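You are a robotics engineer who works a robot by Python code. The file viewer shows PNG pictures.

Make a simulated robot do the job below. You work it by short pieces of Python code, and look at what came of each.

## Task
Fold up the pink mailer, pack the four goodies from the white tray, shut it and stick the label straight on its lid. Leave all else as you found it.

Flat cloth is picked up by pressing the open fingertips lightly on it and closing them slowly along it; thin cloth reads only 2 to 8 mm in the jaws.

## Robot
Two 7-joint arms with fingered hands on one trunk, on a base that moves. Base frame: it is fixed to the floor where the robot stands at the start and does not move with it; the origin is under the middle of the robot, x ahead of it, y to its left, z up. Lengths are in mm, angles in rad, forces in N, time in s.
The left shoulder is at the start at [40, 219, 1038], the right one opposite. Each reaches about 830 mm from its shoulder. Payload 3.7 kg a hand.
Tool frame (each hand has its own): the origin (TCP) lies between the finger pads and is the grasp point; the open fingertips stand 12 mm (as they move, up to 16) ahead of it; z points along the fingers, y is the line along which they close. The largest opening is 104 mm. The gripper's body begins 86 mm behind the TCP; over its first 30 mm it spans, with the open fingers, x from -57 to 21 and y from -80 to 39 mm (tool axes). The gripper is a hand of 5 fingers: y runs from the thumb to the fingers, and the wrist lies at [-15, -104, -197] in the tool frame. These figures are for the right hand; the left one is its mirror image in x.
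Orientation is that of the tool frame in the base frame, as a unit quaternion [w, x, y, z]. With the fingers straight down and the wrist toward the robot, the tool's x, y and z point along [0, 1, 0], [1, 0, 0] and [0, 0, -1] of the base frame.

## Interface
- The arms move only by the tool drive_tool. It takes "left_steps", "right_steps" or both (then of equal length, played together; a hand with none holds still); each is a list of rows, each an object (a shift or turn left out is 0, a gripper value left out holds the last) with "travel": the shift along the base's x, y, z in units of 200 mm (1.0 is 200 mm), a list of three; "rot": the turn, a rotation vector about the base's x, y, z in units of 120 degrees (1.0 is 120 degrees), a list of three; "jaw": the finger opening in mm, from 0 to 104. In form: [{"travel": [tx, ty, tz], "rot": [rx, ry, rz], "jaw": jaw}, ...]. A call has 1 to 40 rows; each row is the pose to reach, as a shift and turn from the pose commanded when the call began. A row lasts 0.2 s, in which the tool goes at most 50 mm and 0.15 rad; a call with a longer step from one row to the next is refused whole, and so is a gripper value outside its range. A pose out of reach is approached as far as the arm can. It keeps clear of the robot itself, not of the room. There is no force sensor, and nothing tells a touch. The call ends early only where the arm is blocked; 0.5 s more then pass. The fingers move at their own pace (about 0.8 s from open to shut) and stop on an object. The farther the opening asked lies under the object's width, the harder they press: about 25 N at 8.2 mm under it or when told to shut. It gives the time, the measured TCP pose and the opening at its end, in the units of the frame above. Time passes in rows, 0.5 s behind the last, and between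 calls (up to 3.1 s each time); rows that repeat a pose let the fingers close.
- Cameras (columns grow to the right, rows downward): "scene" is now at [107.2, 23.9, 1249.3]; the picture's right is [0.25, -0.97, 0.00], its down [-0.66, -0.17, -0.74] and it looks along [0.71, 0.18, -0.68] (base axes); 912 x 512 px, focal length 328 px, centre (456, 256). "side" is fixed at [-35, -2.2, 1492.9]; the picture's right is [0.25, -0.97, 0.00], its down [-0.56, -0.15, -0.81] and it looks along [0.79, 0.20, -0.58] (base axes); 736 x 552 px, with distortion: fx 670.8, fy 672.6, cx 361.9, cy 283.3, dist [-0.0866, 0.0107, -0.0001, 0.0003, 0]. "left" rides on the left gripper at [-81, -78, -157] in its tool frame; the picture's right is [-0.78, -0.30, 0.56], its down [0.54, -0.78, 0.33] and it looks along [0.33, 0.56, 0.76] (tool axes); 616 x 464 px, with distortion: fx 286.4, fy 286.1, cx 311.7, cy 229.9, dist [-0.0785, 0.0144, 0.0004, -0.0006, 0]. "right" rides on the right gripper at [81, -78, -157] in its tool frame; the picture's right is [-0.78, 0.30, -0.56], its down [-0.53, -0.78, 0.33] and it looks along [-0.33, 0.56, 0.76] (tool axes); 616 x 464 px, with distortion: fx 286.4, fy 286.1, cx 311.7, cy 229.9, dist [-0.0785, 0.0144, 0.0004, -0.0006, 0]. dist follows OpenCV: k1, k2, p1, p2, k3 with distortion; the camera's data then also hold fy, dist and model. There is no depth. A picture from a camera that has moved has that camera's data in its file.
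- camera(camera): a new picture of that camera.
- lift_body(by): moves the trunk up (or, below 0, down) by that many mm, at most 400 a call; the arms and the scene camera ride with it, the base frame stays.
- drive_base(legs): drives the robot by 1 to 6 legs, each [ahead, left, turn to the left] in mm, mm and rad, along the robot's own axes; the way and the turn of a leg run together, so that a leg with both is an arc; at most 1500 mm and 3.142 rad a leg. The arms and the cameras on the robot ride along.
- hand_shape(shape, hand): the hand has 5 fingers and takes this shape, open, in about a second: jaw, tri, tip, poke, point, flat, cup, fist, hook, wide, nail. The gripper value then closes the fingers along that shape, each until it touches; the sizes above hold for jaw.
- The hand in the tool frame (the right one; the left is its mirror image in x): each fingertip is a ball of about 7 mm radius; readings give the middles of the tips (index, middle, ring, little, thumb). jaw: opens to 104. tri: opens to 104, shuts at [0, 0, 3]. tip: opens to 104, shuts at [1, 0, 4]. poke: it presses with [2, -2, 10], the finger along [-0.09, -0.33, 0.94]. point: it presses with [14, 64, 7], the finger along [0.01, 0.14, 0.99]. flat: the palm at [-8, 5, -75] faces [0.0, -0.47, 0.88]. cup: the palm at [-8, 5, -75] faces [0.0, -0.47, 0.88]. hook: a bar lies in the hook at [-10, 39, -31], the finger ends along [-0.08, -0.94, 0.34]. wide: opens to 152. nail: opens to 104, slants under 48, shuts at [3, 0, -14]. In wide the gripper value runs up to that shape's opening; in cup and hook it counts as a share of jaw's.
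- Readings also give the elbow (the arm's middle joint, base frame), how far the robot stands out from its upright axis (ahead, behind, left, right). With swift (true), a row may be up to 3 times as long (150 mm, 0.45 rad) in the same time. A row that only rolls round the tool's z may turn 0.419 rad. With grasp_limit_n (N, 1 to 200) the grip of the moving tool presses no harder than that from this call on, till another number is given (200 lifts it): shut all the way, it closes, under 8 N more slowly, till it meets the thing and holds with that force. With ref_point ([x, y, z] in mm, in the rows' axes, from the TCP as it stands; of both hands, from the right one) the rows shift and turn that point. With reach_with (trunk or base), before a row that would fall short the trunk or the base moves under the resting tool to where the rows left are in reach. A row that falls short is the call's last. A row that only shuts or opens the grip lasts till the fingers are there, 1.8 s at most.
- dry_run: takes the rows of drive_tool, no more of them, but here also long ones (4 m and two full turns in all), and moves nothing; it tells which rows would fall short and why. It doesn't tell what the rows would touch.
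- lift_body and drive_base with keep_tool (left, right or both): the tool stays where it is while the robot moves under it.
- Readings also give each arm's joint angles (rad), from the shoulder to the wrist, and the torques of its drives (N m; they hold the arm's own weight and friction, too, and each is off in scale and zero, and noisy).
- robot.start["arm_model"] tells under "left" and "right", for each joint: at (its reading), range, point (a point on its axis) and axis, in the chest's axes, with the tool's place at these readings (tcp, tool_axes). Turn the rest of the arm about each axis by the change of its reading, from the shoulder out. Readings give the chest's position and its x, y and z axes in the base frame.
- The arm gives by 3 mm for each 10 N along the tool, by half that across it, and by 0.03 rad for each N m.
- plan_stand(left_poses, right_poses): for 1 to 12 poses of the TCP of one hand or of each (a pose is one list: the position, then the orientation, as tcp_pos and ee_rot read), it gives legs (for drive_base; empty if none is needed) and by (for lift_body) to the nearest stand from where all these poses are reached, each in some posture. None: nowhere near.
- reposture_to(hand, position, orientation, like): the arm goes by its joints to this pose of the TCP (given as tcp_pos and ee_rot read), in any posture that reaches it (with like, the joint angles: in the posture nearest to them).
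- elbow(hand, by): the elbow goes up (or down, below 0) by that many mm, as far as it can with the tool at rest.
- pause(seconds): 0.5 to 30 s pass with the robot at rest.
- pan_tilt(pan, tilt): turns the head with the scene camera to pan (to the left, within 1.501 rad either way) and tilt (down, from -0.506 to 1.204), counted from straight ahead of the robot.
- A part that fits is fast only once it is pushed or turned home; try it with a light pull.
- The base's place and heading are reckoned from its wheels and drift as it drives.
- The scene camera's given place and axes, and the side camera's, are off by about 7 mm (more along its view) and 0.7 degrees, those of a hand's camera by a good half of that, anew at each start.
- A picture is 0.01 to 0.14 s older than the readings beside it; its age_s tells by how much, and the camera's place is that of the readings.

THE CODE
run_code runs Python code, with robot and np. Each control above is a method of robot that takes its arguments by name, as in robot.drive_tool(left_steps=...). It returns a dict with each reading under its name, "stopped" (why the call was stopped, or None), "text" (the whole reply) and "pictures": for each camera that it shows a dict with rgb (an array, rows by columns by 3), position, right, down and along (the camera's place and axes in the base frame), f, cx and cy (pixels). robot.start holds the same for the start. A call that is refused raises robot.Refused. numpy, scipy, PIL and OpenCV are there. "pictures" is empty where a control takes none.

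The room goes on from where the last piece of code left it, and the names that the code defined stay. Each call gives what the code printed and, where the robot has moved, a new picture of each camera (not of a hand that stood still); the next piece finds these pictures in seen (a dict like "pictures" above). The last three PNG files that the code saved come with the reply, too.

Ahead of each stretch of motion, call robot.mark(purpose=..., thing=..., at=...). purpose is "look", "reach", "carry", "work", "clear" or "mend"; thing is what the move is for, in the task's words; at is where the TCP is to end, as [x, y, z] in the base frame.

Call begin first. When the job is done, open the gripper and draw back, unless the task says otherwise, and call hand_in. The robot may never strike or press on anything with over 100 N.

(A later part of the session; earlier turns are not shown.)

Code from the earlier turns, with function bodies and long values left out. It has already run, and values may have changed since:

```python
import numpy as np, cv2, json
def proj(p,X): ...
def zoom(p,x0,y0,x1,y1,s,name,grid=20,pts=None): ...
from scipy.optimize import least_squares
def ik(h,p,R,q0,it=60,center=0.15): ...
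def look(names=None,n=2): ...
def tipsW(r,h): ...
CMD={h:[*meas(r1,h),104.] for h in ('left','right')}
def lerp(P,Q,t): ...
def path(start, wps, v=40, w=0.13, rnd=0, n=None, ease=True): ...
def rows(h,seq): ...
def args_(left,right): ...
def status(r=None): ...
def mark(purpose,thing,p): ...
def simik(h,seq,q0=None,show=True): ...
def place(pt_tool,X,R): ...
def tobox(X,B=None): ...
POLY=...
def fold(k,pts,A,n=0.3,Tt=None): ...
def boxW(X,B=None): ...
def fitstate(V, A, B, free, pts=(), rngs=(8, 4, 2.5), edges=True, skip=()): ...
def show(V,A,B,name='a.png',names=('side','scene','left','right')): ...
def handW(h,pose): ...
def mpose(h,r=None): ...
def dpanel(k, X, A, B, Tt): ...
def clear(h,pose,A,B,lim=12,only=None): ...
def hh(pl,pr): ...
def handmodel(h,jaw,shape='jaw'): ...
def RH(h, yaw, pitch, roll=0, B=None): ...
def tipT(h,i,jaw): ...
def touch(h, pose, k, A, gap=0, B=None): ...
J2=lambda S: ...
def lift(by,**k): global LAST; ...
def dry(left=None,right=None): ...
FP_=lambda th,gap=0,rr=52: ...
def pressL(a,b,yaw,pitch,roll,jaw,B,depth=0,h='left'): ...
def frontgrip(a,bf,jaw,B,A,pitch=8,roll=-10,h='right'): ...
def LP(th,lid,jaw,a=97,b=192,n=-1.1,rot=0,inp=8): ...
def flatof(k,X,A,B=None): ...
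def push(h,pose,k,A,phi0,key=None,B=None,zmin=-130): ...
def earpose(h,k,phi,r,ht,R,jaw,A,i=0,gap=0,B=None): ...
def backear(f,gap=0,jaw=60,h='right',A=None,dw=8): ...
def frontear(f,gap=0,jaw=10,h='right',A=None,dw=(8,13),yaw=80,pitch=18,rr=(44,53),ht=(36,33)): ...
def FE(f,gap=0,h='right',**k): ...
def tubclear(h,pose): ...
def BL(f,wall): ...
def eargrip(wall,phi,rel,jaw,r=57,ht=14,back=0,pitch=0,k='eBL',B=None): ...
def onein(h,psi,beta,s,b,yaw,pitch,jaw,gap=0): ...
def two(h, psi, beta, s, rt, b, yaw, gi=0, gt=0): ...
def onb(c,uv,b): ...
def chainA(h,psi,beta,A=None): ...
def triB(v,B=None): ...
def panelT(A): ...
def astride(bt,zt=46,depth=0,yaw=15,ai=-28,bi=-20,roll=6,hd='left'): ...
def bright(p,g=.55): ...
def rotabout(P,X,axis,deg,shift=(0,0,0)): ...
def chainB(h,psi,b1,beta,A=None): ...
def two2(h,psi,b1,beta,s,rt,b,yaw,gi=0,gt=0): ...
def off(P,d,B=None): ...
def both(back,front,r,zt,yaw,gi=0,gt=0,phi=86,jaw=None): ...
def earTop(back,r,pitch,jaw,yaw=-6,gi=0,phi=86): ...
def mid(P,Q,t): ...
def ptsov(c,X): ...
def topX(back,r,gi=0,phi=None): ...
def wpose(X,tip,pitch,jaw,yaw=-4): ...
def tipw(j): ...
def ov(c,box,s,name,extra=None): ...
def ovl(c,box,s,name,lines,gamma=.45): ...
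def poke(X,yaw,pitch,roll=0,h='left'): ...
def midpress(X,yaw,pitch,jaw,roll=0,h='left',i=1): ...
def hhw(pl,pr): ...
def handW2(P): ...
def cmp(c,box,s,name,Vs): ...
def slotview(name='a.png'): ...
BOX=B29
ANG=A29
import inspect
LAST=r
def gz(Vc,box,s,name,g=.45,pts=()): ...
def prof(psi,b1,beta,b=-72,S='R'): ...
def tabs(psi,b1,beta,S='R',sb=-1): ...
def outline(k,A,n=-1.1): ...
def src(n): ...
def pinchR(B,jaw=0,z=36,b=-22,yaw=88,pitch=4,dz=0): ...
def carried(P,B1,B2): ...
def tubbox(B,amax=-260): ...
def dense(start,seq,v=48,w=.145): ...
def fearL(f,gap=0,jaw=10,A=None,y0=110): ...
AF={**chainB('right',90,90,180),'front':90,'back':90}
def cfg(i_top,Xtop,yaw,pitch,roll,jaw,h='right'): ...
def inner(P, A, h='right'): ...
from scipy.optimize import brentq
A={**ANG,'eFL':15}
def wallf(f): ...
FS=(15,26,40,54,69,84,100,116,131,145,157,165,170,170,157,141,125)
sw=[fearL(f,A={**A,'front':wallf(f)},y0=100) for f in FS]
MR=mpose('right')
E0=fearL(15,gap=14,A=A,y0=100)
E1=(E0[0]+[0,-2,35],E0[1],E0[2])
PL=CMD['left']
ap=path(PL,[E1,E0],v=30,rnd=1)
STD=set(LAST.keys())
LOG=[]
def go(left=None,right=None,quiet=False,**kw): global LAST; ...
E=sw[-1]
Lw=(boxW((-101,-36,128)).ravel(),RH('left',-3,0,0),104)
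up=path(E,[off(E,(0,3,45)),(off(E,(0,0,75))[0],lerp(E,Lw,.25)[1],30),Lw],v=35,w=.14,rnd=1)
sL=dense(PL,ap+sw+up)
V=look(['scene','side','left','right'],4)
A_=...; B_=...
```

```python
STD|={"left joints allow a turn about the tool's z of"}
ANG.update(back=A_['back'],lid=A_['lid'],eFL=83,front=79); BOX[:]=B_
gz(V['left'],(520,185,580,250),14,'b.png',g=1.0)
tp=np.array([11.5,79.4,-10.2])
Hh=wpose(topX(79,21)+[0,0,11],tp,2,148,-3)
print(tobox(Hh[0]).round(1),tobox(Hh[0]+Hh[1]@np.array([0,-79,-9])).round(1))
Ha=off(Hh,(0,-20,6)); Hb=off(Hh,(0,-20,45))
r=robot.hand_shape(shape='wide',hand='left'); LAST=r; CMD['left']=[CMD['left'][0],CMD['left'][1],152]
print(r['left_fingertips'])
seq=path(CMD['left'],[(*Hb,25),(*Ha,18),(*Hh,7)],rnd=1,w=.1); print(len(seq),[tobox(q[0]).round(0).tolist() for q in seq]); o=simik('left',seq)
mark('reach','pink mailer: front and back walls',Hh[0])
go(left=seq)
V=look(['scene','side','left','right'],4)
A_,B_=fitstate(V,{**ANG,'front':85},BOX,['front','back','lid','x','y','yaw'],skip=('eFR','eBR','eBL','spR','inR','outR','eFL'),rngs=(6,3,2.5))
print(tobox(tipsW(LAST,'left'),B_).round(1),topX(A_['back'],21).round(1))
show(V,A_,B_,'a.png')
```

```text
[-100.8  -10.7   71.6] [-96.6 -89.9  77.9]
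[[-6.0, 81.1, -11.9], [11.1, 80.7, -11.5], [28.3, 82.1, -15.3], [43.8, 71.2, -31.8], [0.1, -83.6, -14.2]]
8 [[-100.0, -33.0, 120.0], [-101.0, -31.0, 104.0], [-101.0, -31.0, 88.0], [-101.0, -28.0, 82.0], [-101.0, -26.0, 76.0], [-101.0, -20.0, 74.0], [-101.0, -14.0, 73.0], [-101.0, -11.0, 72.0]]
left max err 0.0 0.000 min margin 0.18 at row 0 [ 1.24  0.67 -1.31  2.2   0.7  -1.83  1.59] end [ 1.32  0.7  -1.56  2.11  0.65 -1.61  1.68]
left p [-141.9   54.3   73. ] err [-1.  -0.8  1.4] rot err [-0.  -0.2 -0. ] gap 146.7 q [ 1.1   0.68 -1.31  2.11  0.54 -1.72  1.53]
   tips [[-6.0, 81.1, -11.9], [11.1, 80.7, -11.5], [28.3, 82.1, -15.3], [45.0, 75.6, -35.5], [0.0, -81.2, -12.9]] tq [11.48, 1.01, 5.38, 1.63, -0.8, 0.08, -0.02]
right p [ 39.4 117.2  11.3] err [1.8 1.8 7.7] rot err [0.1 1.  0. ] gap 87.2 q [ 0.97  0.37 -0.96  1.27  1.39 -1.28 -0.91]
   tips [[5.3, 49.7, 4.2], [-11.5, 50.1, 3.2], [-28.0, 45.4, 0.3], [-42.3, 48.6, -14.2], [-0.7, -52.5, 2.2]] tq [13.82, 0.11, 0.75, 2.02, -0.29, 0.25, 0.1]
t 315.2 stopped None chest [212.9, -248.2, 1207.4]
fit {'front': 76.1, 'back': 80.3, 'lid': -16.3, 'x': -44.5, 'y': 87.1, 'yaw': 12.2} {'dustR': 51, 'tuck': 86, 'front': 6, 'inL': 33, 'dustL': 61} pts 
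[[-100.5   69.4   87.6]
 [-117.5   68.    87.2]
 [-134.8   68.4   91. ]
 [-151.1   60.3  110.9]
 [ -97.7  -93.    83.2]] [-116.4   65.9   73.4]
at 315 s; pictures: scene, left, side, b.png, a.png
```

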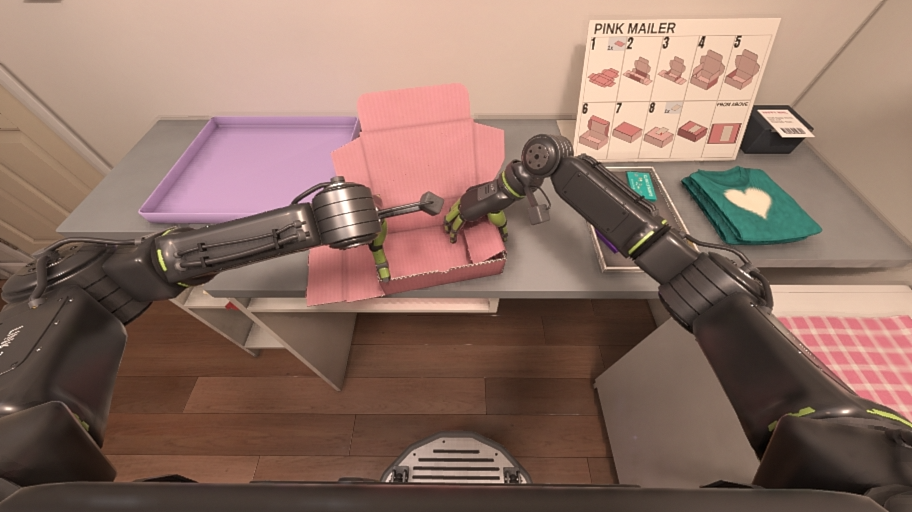

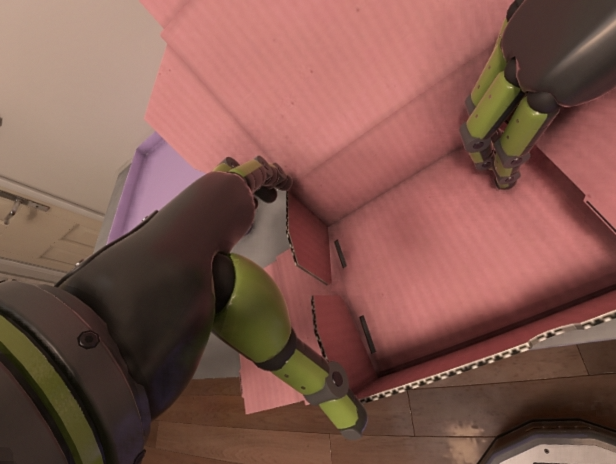

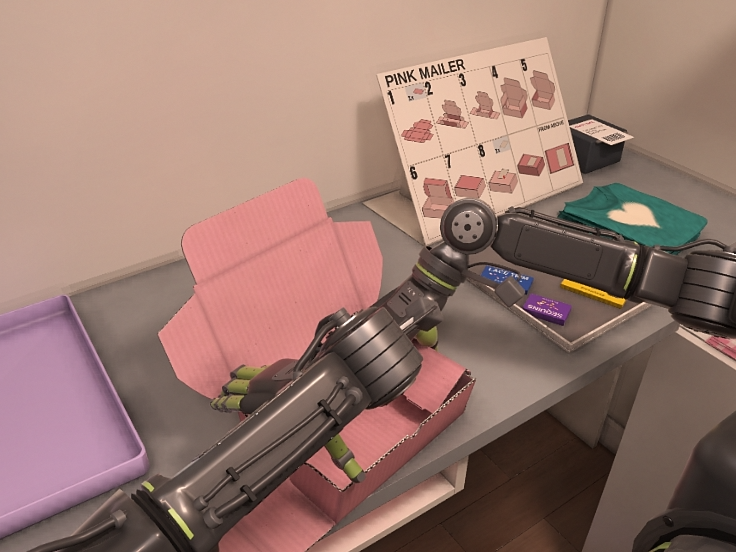

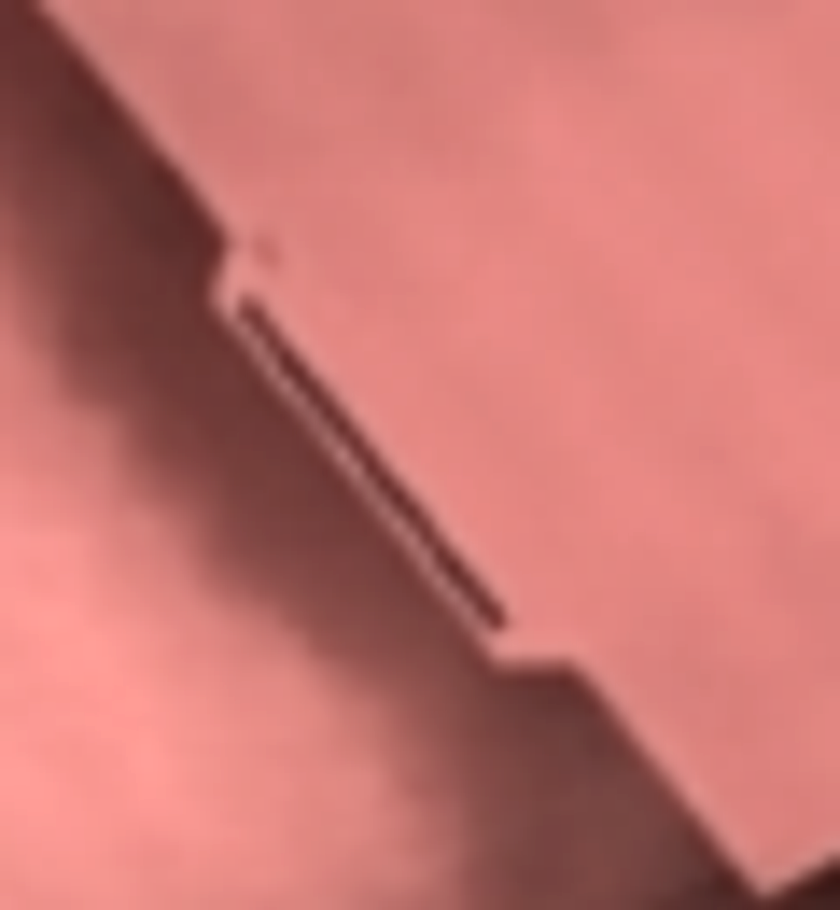

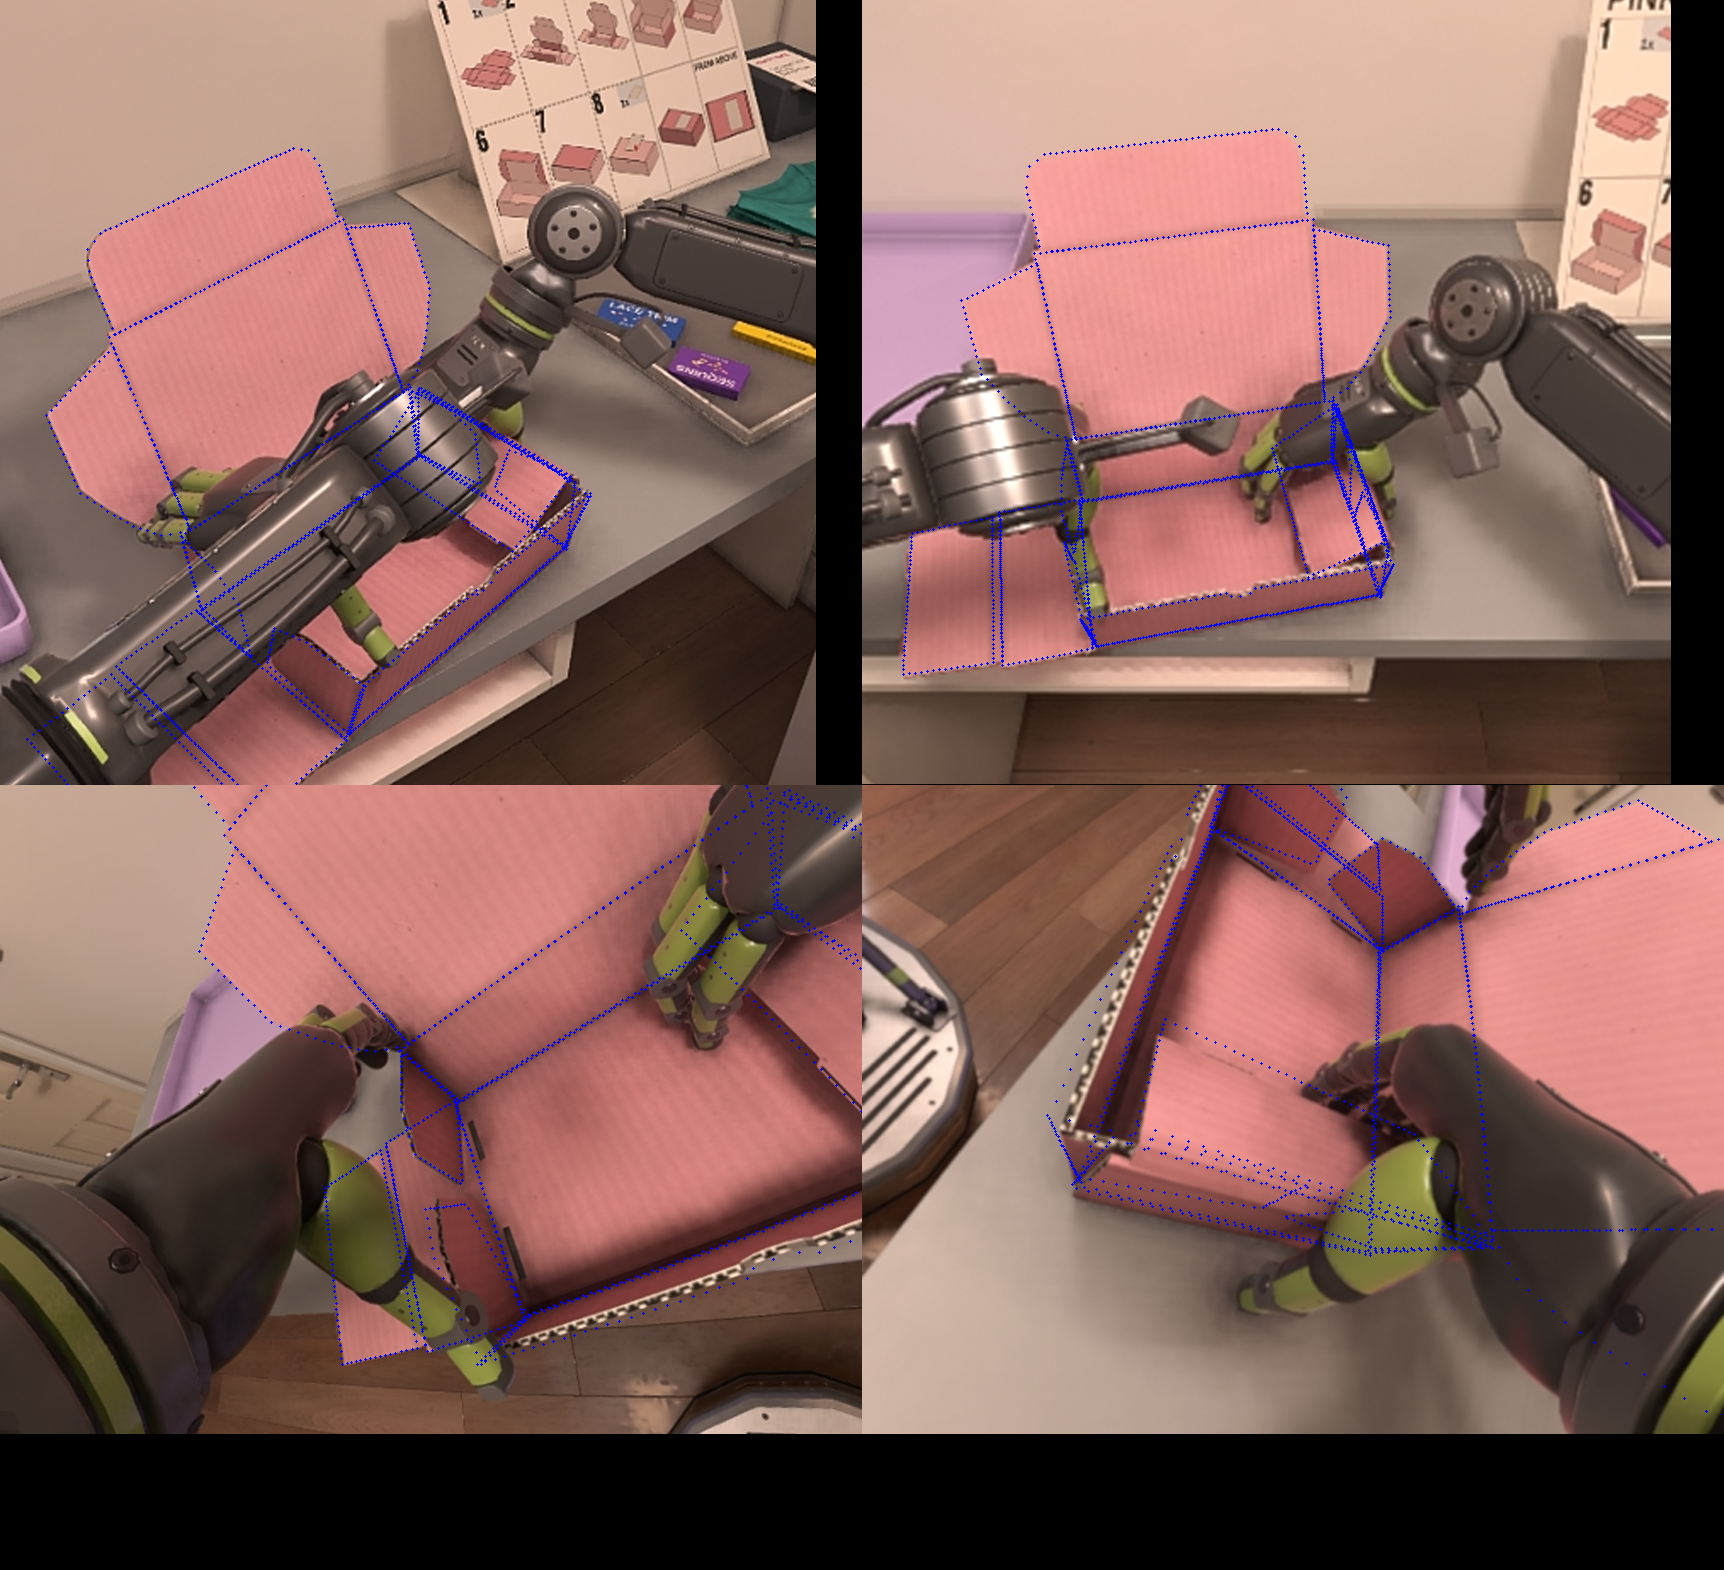

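```python
ANG.update(back=80,lid=A_['lid'],front=79.5); BOX[:]=B_
tp=np.array([11.2,80.4,-11.2]); dx=np.array([0.8,-0.5,-1.])
Q=[wpose(topX(80,25,3)+dx,tp,1,148,-3),wpose(topX(80,25,-1.5)+dx,tp,1,148,-3),wpose(topX(85.5,25,-3.5)+dx,tp,2,148,-3),wpose(topX(91,25,-4.5)+dx,tp,3,148,-3)]
seq=path(CMD['left'],[(*Q[0],7)]+[(*q,4) for q in Q[1:]],w=.1); print(len(seq),tobox(Q[-1][0]).round(1))
mark('work','pink mailer: hold front and back walls upright',Q[-1][0])
go(left=seq)
print(tobox(tipsW(LAST,'left')).round(1))
V=look(['scene','side','left','right'],3)
A_,B_=fitstate(V,{**ANG,'back':88},BOX,['back','lid','x','y','yaw'],skip=('eFR','eBR','eBL','spR','inR','outR','eFL','front'),rngs=(10,6,3,2.5))
if A_['back']>84.5:
    P=Q[-1]; go(left=[(P[0],P[1],j) for j in (143,138,133,129,125,122,122)])
    V=look(['scene','side','left','right'],3)
    A_,B_=fitstate(V,{**A_,'front':88},B_,['front','back','lid','x','y','yaw'],skip=('eFR','eBR','eBL','spR','inR','outR','eFL'),rngs=(6,3,2.5))
    print(tobox(tipsW(LAST,'left'),B_).round(1))
show(V,A_,B_,'a.png')
```

```text
8 [-100.8  -31.1   49.4]
left p [-137.2   34.9   52.4] err [-0.7 -0.5  3. ] rot err [0.9 0.1 0.1] gap 147.3 q [ 1.05  0.68 -1.38  2.17  0.44 -1.73  1.6 ]
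   tips [[-6.0, 81.1, -11.9], [11.9, 82.1, -12.1], [28.3, 82.1, -15.3], [45.0, 75.6, -35.5], [0.0, -81.2, -12.9]] tq [9.09, 0.51, 3.21, 1.36, 0.18, -0.11, 0.06]
right p [ 39.5 117.1  11.3] err [1.9 1.7 7.7] rot err [0.1 1.  0. ] gap 87.3 q [ 0.97  0.36 -0.96  1.27  1.39 -1.28 -0.91]
   tips [[5.3, 49.7, 4.2], [-11.5, 50.1, 3.2], [-28.0, 45.4, 0.3], [-42.3, 47.2, -15.0], [-0.7, -52.5, 2.2]] tq [13.96, -0.23, 0.83, 1.63, -0.24, 0.08, 0.02]
t 317.3 stopped None chest [212.7, -249.2, 1206.2]
[[ -99.9   48.8   69.8]
 [-117.8   48.8   70.1]
 [-134.2   47.7   73.2]
 [-150.5   39.    92.9]
 [ -97.2 -113.3   59.7]]
fit {'back': 89.3, 'lid': -15.2, 'x': -44.3, 'y': 86.0, 'yaw': 12.1} {'dustR': 49, 'tuck': 81, 'inL': 25, 'dustL': 52} pts 
left p [-137.8   35.5   56. ] err [-1.3  0.1  6.6] rot err [1.9 0.3 0.2] gap 112.5 q [ 1.06  0.68 -1.38  2.17  0.43 -1.74  1.6 ]
   tips [[-5.0, 55.7, 1.1], [10.8, 77.4, -7.9], [27.4, 63.4, -1.9], [42.8, 61.2, -21.1], [-0.5, -51.9, 1.3]] tq [6.68, 0.79, 1.77, 0.33, 1.33, -0.06, -0.02]
right p [ 39.6 117.4  11.2] err [2.  2.1 7.6] rot err [0.2 0.9 0. ] gap 87.3 q [ 0.97  0.36 -0.96  1.27  1.39 -1.27 -0.91]
   tips [[5.1, 50.1, 3.3], [-11.5, 50.1, 3.2], [-28.0, 45.4, 0.3], [-41.0, 46.9, -14.3], [-0.7, -52.5, 2.2]] tq [13.96, 0.71, 0.84, 1.72, -0.27, 0.17, 0.11]
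t 320.1 stopped None chest [212.3, -250.1, 1206.0]
fit {'front': 91.1, 'back': 91.1, 'lid': -15.9, 'x': -44.1, 'y': 85.5, 'yaw': 12.1} {'dustR': 49, 'tuck': 81, 'inL': 30, 'dustL': 51, 'front': 38} pts 
[[-100.2   26.6   59.7]
 [-117.2   46.6   70.4]
 [-133.    32.2   63.2]
 [-148.2   27.5   82. ]
 [ -98.6  -80.6   50.3]]
at 320 s; pictures: scene, left, side, a.png
```

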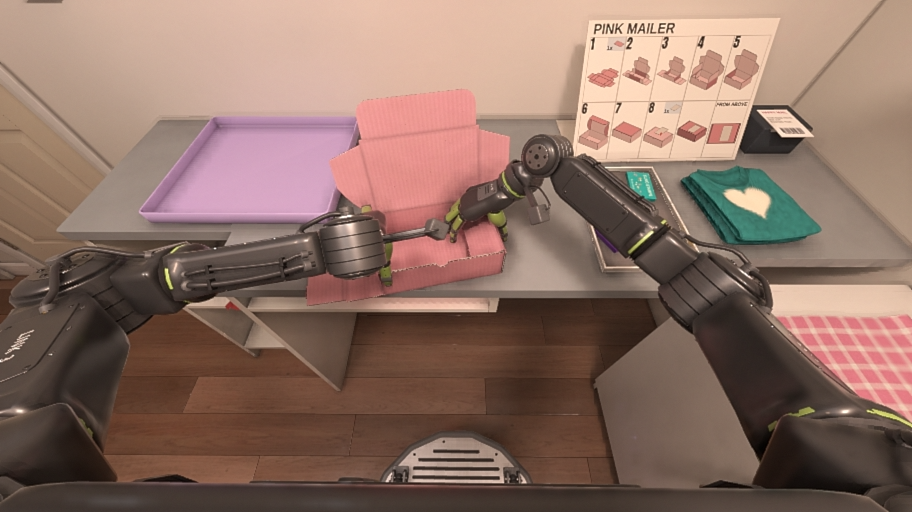

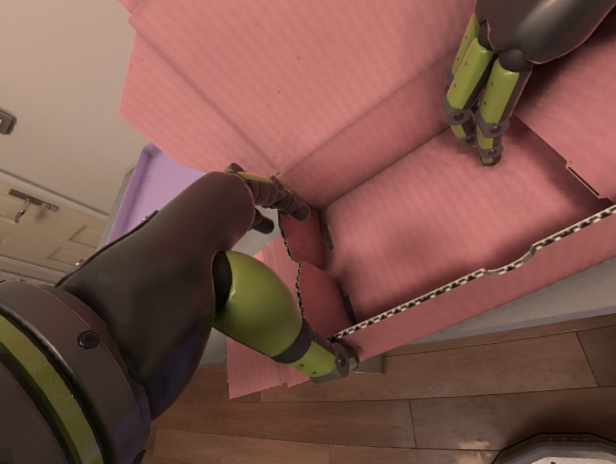

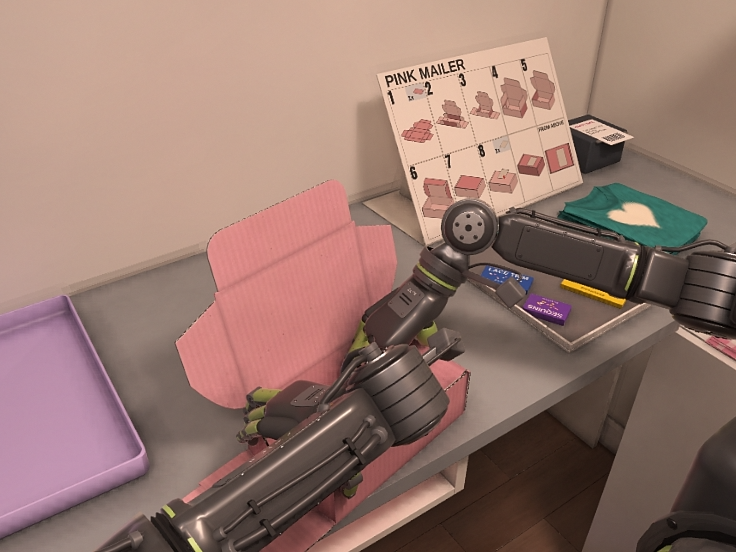

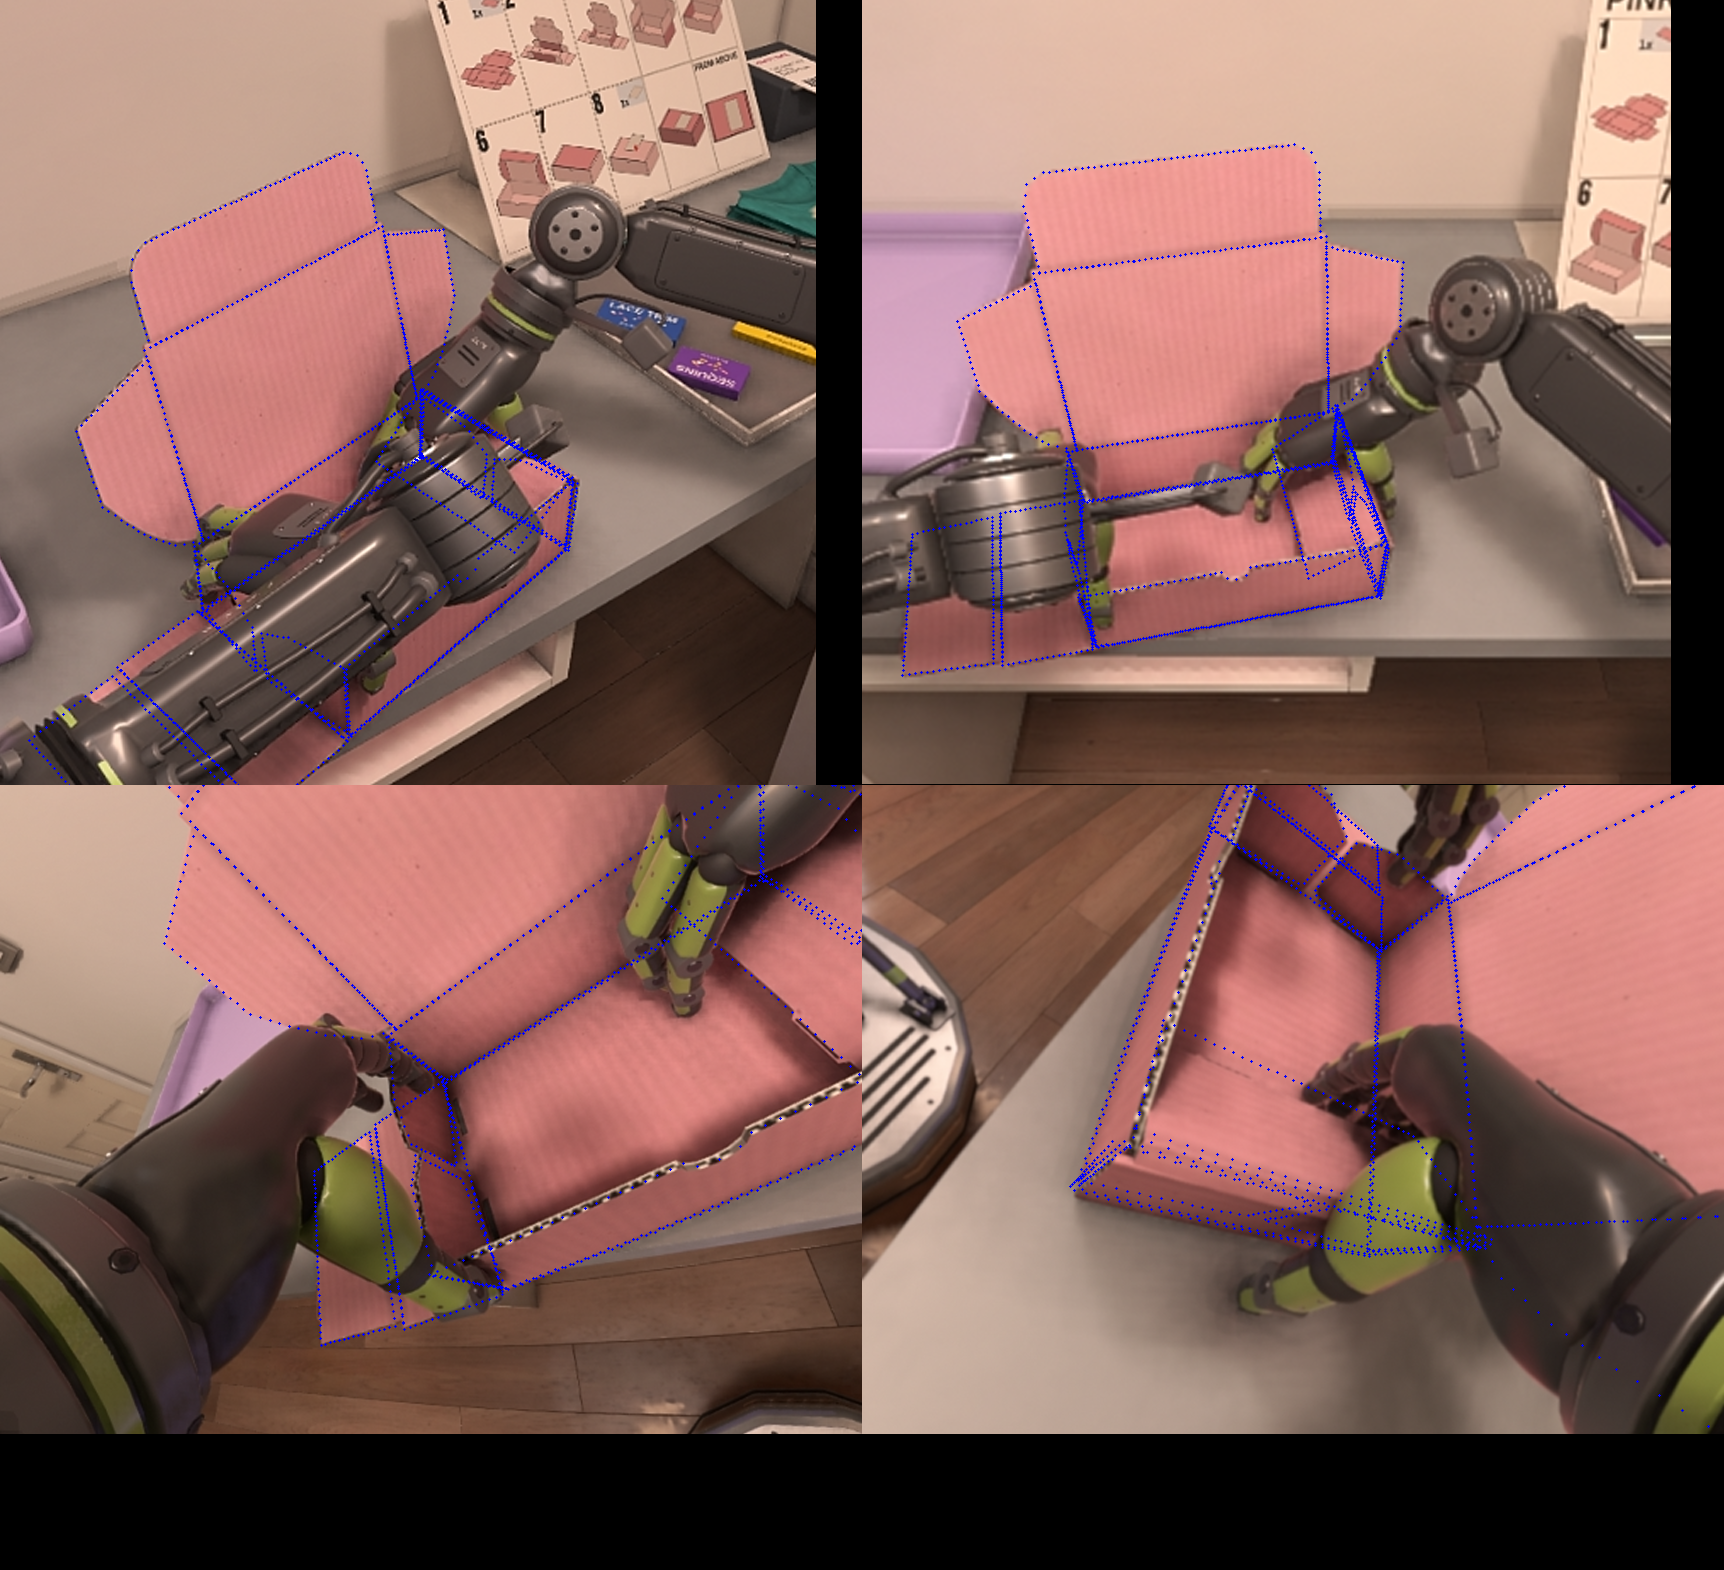

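```python
ANG.update(front=91,back=91,lid=A_['lid']); BOX[:]=B_
V=look(['scene','side','left','right'],8)
zoom(V['right'],140,160,340,340,5,'a.png',10)
zoom(V['left'],496,20,616,220,5,'b.png',10)
zoom(V['scene'],455,210,525,285,12,'c.png',5)
```

```text
at 320 s; pictures: a.png, b.png, c.png
```

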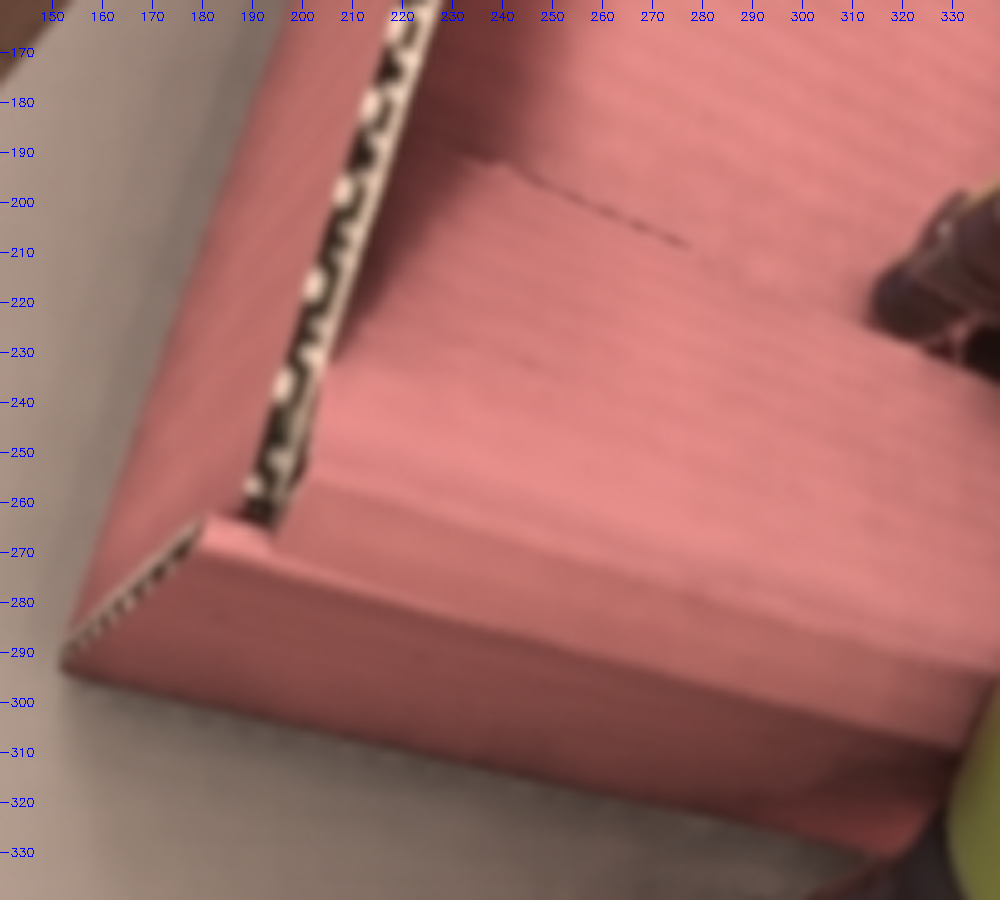

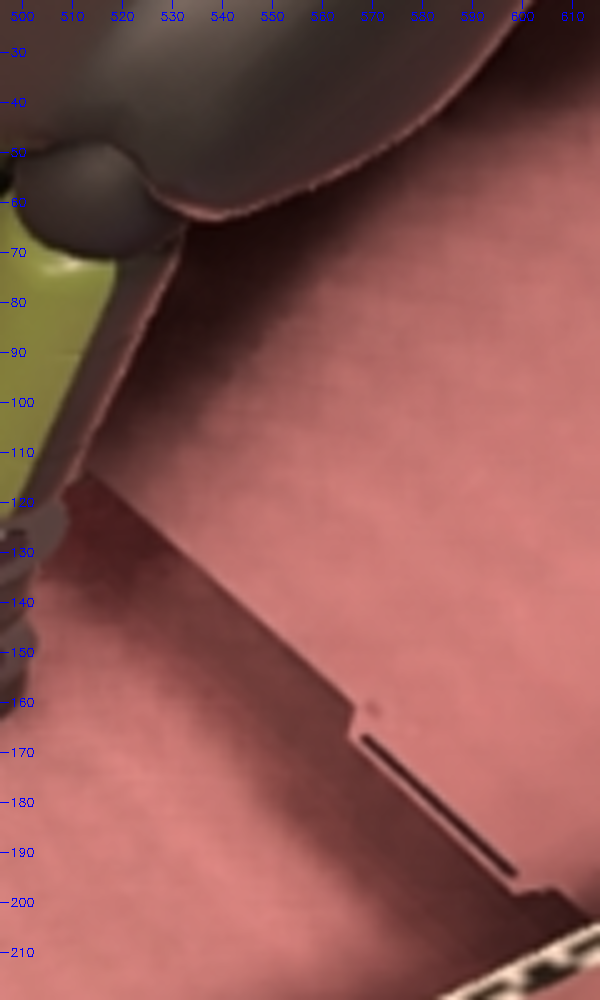

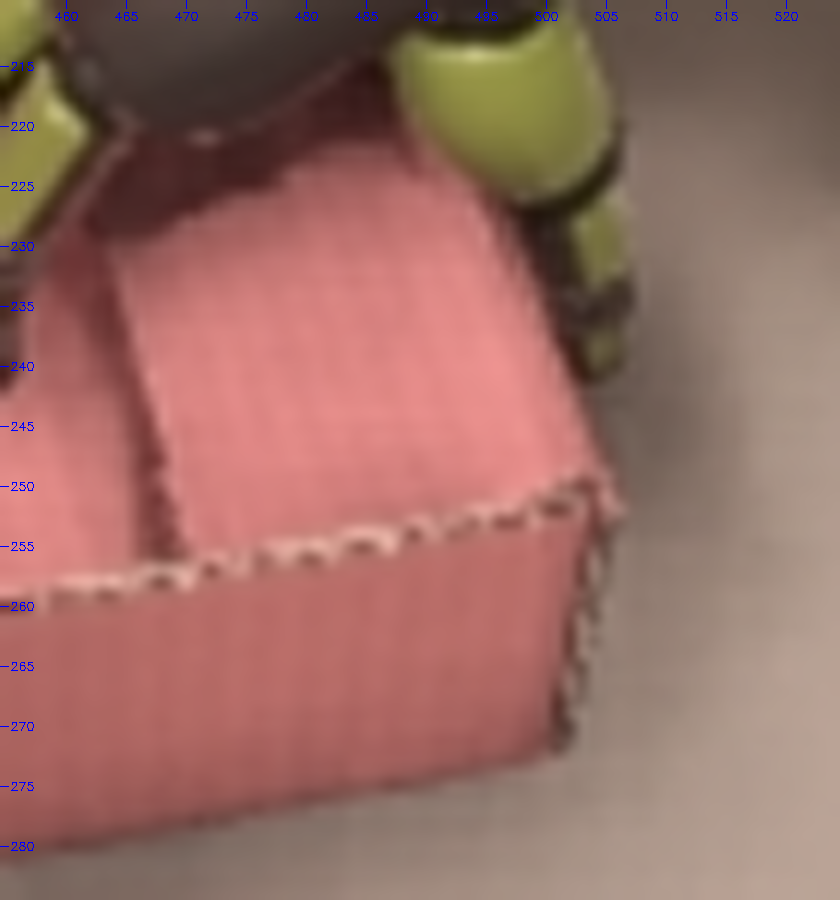

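```python
print(triB([('right',(243,194)),('left',(598,194.5))]),triB([('right',(277,209)),('left',(568,167))]),triB([('right',(180,266)),('scene',(506,252))]))
def fitchain(obs,A,S='R',free=('out','in','d')):
    def f(x):
        A2={**A,**{k+S:v for k,v in zip(free,x)}}
        return np.concatenate([proj(V[c],boxW(fold(k,xy,A2,n=n)))[0]-uv for c,k,xy,n,uv in obs])
    x=least_squares(f,[A[k+S] for k in free]).x; A2={**A,**{k+S:float(v) for k,v in zip(free,x)}}
    print('psi %.1f beta %.1f b1 %.1f'%(A2['out'+S],A2['in'+S],A2['in'+S]/2+A2['d'+S]),f(x).round(1)); return A2
obs=[('right','outR',(183.2,-75.5),-2.2,(180,266.5)),('right','spR',(189.7,-72),-2.2,(201,255)),('right','spR',(183.2,-72),-2.2,(194.5,268)),('left','inR',(256.5,-24.5),-2.2,(566.5,161)),('left','inR',(256.5,-53.5),-2.2,(606,197)),('right','inR',(258.8,-49),-2.2,(243,194)),('right','inR',(258.8,-29),-2.2,(277,209)),('left','inR',(258.8,-49),-2.2,(598,194.5))]
A2=fitchain(obs,ANG)
print(flatof('inR',boxW(triB([('right',(243,194)),('left',(598,194.5))])[0]),A2).round(1))
print(tobox(tipsW(LAST,'right')).round(1), clear('right',mpose('right'),A2,BOX,12))
```

```text
(array([ 58.4, -48.4,  27.4]), array([0.2, 0.2])) (array([ 58.4, -26.1,  27.1]), array([0.4, 0.4])) (array([117. , -74.2,  67.9]), array([0.3, 0.1]))
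psi 89.9 beta 130.0 b1 36.3 [-5.1 -2.2 -6.7 -3.5 -7.9 -1.6  2.5  0.1  3.7  1.1  0.1 -2.5 -2.4 -3.7
  0.8  0.5]
[259.4 -48.2  -0.7]
[[ 38.8  21.    6.8]
 [ 42.8  37.    7.5]
 [ 51.3  51.8  11.1]
 [ 52.5  64.3  26.2]
 [139.7   1.8  10. ]] {'base': (-1.5, (6, 51, 4)), 'back': (-2.0, (-43, 53, -16)), 'lid': (-1.0, (-46, 26, -54)), 'eBR': (11.7, (-1, -47, -39)), 'outR': (2.5, (-2, -43, -61)), 'spR': (2.5, (-2, -43, -61)), 'inR': (2.1, (-43, 47, -24))}
at 320 s; pictures: none, as the robot has not moved
```

```python
ANG=chainB('right',90,43,130,ANG); ML=mpose('left'); ML=(ML[0],ML[1],104)
def rep(P,A,h='right',other=None):
    S='R' if h=='right' else 'L'
    T=[tobox(P[0]+P[1]@tipT(h,i,P[2])).round(0).tolist() for i in (0,2,3,4)]
    print(round(P[2]),T,clear(h,P,A,BOX,7,only=['base','back','lid','front','dust'+S,'in'+S,'out'+S,'sp'+S]),round(hh(other or ML,P)) if h=='right' else round(hh(P,other)))
PR=CMD['right']; MR=mpose('right')
W0=off((MR[0],PR[1],88),(0,-6,5))
W2,x,A=two2('right',90,43,130,50,42,-20,80,gi=9,gt=.5); print(x.round(0))
W1=touch('right',off((MR[0],lerp(PR,W2,.35)[1],88),(0,-26,32)),'outR',ANG,gap=1)
W15=touch('right',off((lerp(W1,W2,.5)[0],lerp(PR,W2,.7)[1],78),(0,0,5)),'outR',ANG,gap=1)
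for P in (W0,W1,W15,W2): rep(P,ANG)
roll=[]
for b1,beta,s_,rt in ((44,132,50,42),(50,142,50,38),(56,152,49,34),(60,160,48,32)):
    P,x,A=two2('right',90,b1,beta,s_,rt,-20,80,gt=.5); roll.append(P); print(beta,x.round(0),end=' '); rep(P,A)
A160=A
def c4(Xt,pitch,jaw,A,gap=0,roll=0,h='right'):
    S='R' if h=='right' else 'L'; Tt=panelT(A); sg=1 if h=='right' else -1
    def d(y):
        P=cfg(4,Xt,y,pitch,roll,jaw,h); C,Rr,Ct=handW(h,P); m=(Ct[:,1]>0)&(Ct[:,2]>-45)
        F=np.array([flatof('in'+S,c,A) for c in C[m]]); return (-F[:,2]-2.2-Rr[m]).min()-gap
    y=brentq(d,15,85,xtol=.02); return cfg(4,Xt,y,pitch,roll,jaw,h),y
for Xt,pitch,jaw in (((131,-24,48),3,40),((132,-36,63),-10,52),((127,-48,79),-24,64),((116,-56,87),-35,70),((110.5,-58,80),-36,70)):
    P,y=c4(Xt,pitch,jaw,A160); print('yaw %.0f'%y,end=' '); rep(P,A160)
for b1,beta in ((100,158),(80,168),(66,178),(90,180),(90,183)):
    A=chainB('right',90,b1,beta,ANG); P,y=c4((109.5,-58,77.5),-38,70,A); print(beta,'yaw %.1f'%y,end=' '); rep(P,A)
o=simik('right',[W0,W1,W2]+roll+[lerp(roll[-1],P,t) for t in (.25,.5,.75,1)])
```

```text
[11. 51.]
88 [[38.0, 14.0, 10.0], [46.0, 46.0, 15.0], [47.0, 62.0, 28.0], [138.0, -5.0, 15.0]] {'base': (2.7, (6, 51, 4)), 'back': (3.8, (-43, 53, -16)), 'lid': (4.2, (-46, 29, -50)), 'inR': (4.4, (-43, 50, -20)), 'outR': (3.8, (-2, -44, -56)), 'spR': (3.8, (-2, -44, -56))} 113
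88 [[28.0, -7.0, 41.0], [35.0, 25.0, 46.0], [37.0, 41.0, 58.0], [128.0, -23.0, 38.0]] {'inR': (4.6, (-1, -47, -34)), 'outR': (1.0, (0, -48, -28)), 'spR': (0.9, (0, -48, -28))} 101
78 [[33.0, -13.0, 53.0], [40.0, 19.0, 57.0], [42.0, 35.0, 70.0], [124.0, -25.0, 43.0]] {'outR': (1.0, (0, -47, 3)), 'spR': (3.4, (0, -48, -22))} 104
51 [[61.0, -20.0, 52.0], [67.0, 12.0, 56.0], [70.0, 28.0, 68.0], [125.0, -25.0, 41.0]] {'outR': (1.3, (0, -33, 3))} 125
132 [ 4. 43.] 43 [[67.0, -20.0, 44.0], [73.0, 12.0, 48.0], [75.0, 28.0, 60.0], [125.0, -24.0, 41.0]] {'inR': (-1.5, (-11, 29, 4)), 'outR': (1.1, (0, -29, 3))} 125
142 [ 0. 38.] 38 [[72.0, -20.0, 36.0], [78.0, 12.0, 40.0], [79.0, 29.0, 52.0], [125.0, -23.0, 37.0]] {'inR': (-1.3, (-11, 27, 4)), 'outR': (1.7, (0, -27, 3))} 128
152 [-2. 31.] 31 [[79.0, -20.0, 30.0], [85.0, 12.0, 34.0], [85.0, 29.0, 46.0], [125.0, -22.0, 33.0]] {'inR': (-2.5, (-27, 23, 0)), 'outR': (1.1, (0, -23, 3))} 132
160 [-4. 25.] 25 [[85.0, -20.0, 27.0], [91.0, 12.0, 31.0], [90.0, 29.0, 43.0], [125.0, -21.0, 31.0]] {'inR': (-4.0, (-27, 19, 0)), 'outR': (0.2, (0, -19, 3))} 128
yaw 65 40 [[80.0, -7.0, 50.0], [94.0, 23.0, 54.0], [99.0, 38.0, 66.0], [131.0, -24.0, 48.0]] {'inR': (0.3, (-43, 29, -12)), 'spR': (2.2, (-43, 29, -17))} 122
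yaw 55 52 [[75.0, -4.0, 51.0], [94.0, 24.0, 54.0], [99.0, 39.0, 66.0], [132.0, -36.0, 63.0]] {'inR': (0.3, (-43, 35, -12)), 'spR': (2.0, (-43, 34, -17))} 70
yaw 48 64 [[71.0, -5.0, 46.0], [92.0, 21.0, 50.0], [98.0, 37.0, 60.0], [127.0, -48.0, 79.0]] {'inR': (0.3, (-43, 41, -12)), 'spR': (2.7, (-44, 35, -23))} 32
yaw 42 70 [[66.0, -9.0, 38.0], [89.0, 15.0, 41.0], [95.0, 32.0, 50.0], [116.0, -56.0, 87.0]] {'inR': (0.3, (-43, 45, -13)), 'spR': (7.0, (-44, 36, -29))} 25
yaw 41 70 [[62.0, -11.0, 30.0], [86.0, 12.0, 33.0], [92.0, 29.0, 42.0], [110.0, -58.0, 80.0]] {'inR': (0.3, (-43, 45, -13)), 'outR': (5.2, (0, -43, 3)), 'spR': (1.6, (0, -43, 3))} 22
158 yaw 42.1 70 [[61.0, -13.0, 25.0], [84.0, 11.0, 28.0], [90.0, 28.0, 36.0], [109.0, -58.0, 78.0]] {'inR': (0.3, (-43, 45, -13)), 'outR': (3.3, (0, -43, 3)), 'spR': (3.2, (0, -43, 3))} 21
168 yaw 38.5 70 [[64.0, -10.0, 25.0], [88.0, 12.0, 28.0], [95.0, 29.0, 36.0], [109.0, -58.0, 78.0]] {'inR': (0.3, (-43, 45, -13)), 'outR': (3.3, (0, -43, 3)), 'spR': (1.3, (0, -43, 3))} 27
178 yaw 34.5 70 [[67.0, -7.0, 25.0], [93.0, 13.0, 28.0], [101.0, 30.0, 36.0], [109.0, -58.0, 78.0]] {'inR': (-0.6, (0, -43, 3)), 'outR': (3.3, (0, -43, 3)), 'spR': (-0.3, (0, -43, 3))} 35
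180 yaw 34.9 70 [[67.0, -8.0, 25.0], [93.0, 13.0, 28.0], [101.0, 30.0, 36.0], [109.0, -58.0, 78.0]] {'inR': (0.5, (-45, 31, -39)), 'outR': (3.3, (0, -43, 3)), 'spR': (0.3, (-45, 31, -39))} 34
183 yaw 35.0 70 [[67.0, -8.0, 25.0], [93.0, 13.0, 28.0], [101.0, 30.0, 36.0], [109.0, -58.0, 78.0]] {'inR': (0.8, (-45, 31, -39)), 'outR': (3.3, (0, -43, 3)), 'spR': (0.5, (-45, 31, -39))} 34
right max err 0.0 0.000 min margin 0.40 at row 10 [ 1.34  0.22 -1.42  1.22  1.32 -1.61  0.16] end [ 1.34  0.22 -1.42  1.22  1.32 -1.61  0.16]
at 320 s; pictures: none, as the robot has not moved
```

```python
eR=np.array([-2.,-1.5,-2.])
def cor(P,e=None): return (P[0]+(eR if e is None else e),P[1],P[2])
wp=[(*cor(W0),10),(*cor(W1),20),(*cor(W15),12),(*cor(W2),10)]+[(*cor(P),7) for P in roll]
seq=path(PR,wp,w=.08,rnd=1); print(len(seq),[round(p[2]) for p in seq])
mark('mend','pink mailer: roll the right inner wall down again',seq[-1][0])
go(right=seq+[seq[-1]])
V=look(['scene','side','left','right'],4)
A_,B_=fitstate(V,ANG,BOX,['front','back','lid','x','y','yaw'],skip=('eFR','eBR','eBL','spR','inR','outR','eFL'),rngs=(6,3,2.5))
print(tobox(tipsW(LAST,'right'),B_).round(1)); print(tobox(tipsW(LAST,'left'),B_).round(1))
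show(V,chainB('right',90,60,160,A_),B_,'a.png')
```

```text
11 [88, 88, 88, 86, 74, 58, 48, 43, 38, 30, 25]
left p [-136.6   36.5   58.7] err [-0.1  1.1  9.3] rot err [2.6 0.5 0.3] gap 111.3 q [ 1.06  0.67 -1.38  2.18  0.42 -1.74  1.61]
   tips [[-5.8, 59.8, 2.4], [12.4, 76.6, -3.6], [26.7, 56.2, -0.1], [43.5, 54.7, -17.1], [-0.6, -62.3, 0.4]] tq [4.46, 0.64, 0.13, -0.15, 2.16, 0.09, -0.05]
right p [65.9 88.1 34.1] err [ 5.6 -0.7  3.6] rot err [-0.1  0.2 -0.2] gap 21.8 q [ 1.    0.44 -0.98  1.4   1.43 -1.39 -0.87]
   tips [[6.0, 12.3, 1.6], [-11.2, 14.5, 2.3], [-27.1, 15.9, -0.3], [-42.1, 37.9, -10.8], [0.5, -9.6, 0.1]] tq [17.19, -2.4, 2.51, 3.08, 1.31, 1.44, 0.08]
t 323.1 stopped None chest [212.0, -249.4, 1207.4]
fit {'front': 91.0, 'back': 91.7, 'lid': -16.5, 'x': -49.3, 'y': 83.7, 'yaw': 10.6} {'dustR': 50, 'tuck': 82, 'inL': 38, 'dustL': 68} pts 
[[101.1 -21.   31.6]
 [101.6  -3.7  30.7]
 [102.4  12.3  33.2]
 [ 82.2  30.6  42. ]
 [123.4 -18.8  34.7]]
[[ -93.8   29.7   62.2]
 [-113.4   44.2   69.7]
 [-125.9   23.1   64.2]
 [-142.4   18.6   80.9]
 [ -88.7  -92.    52.2]]
at 324 s; pictures: scene, right, left, side, a.png
```

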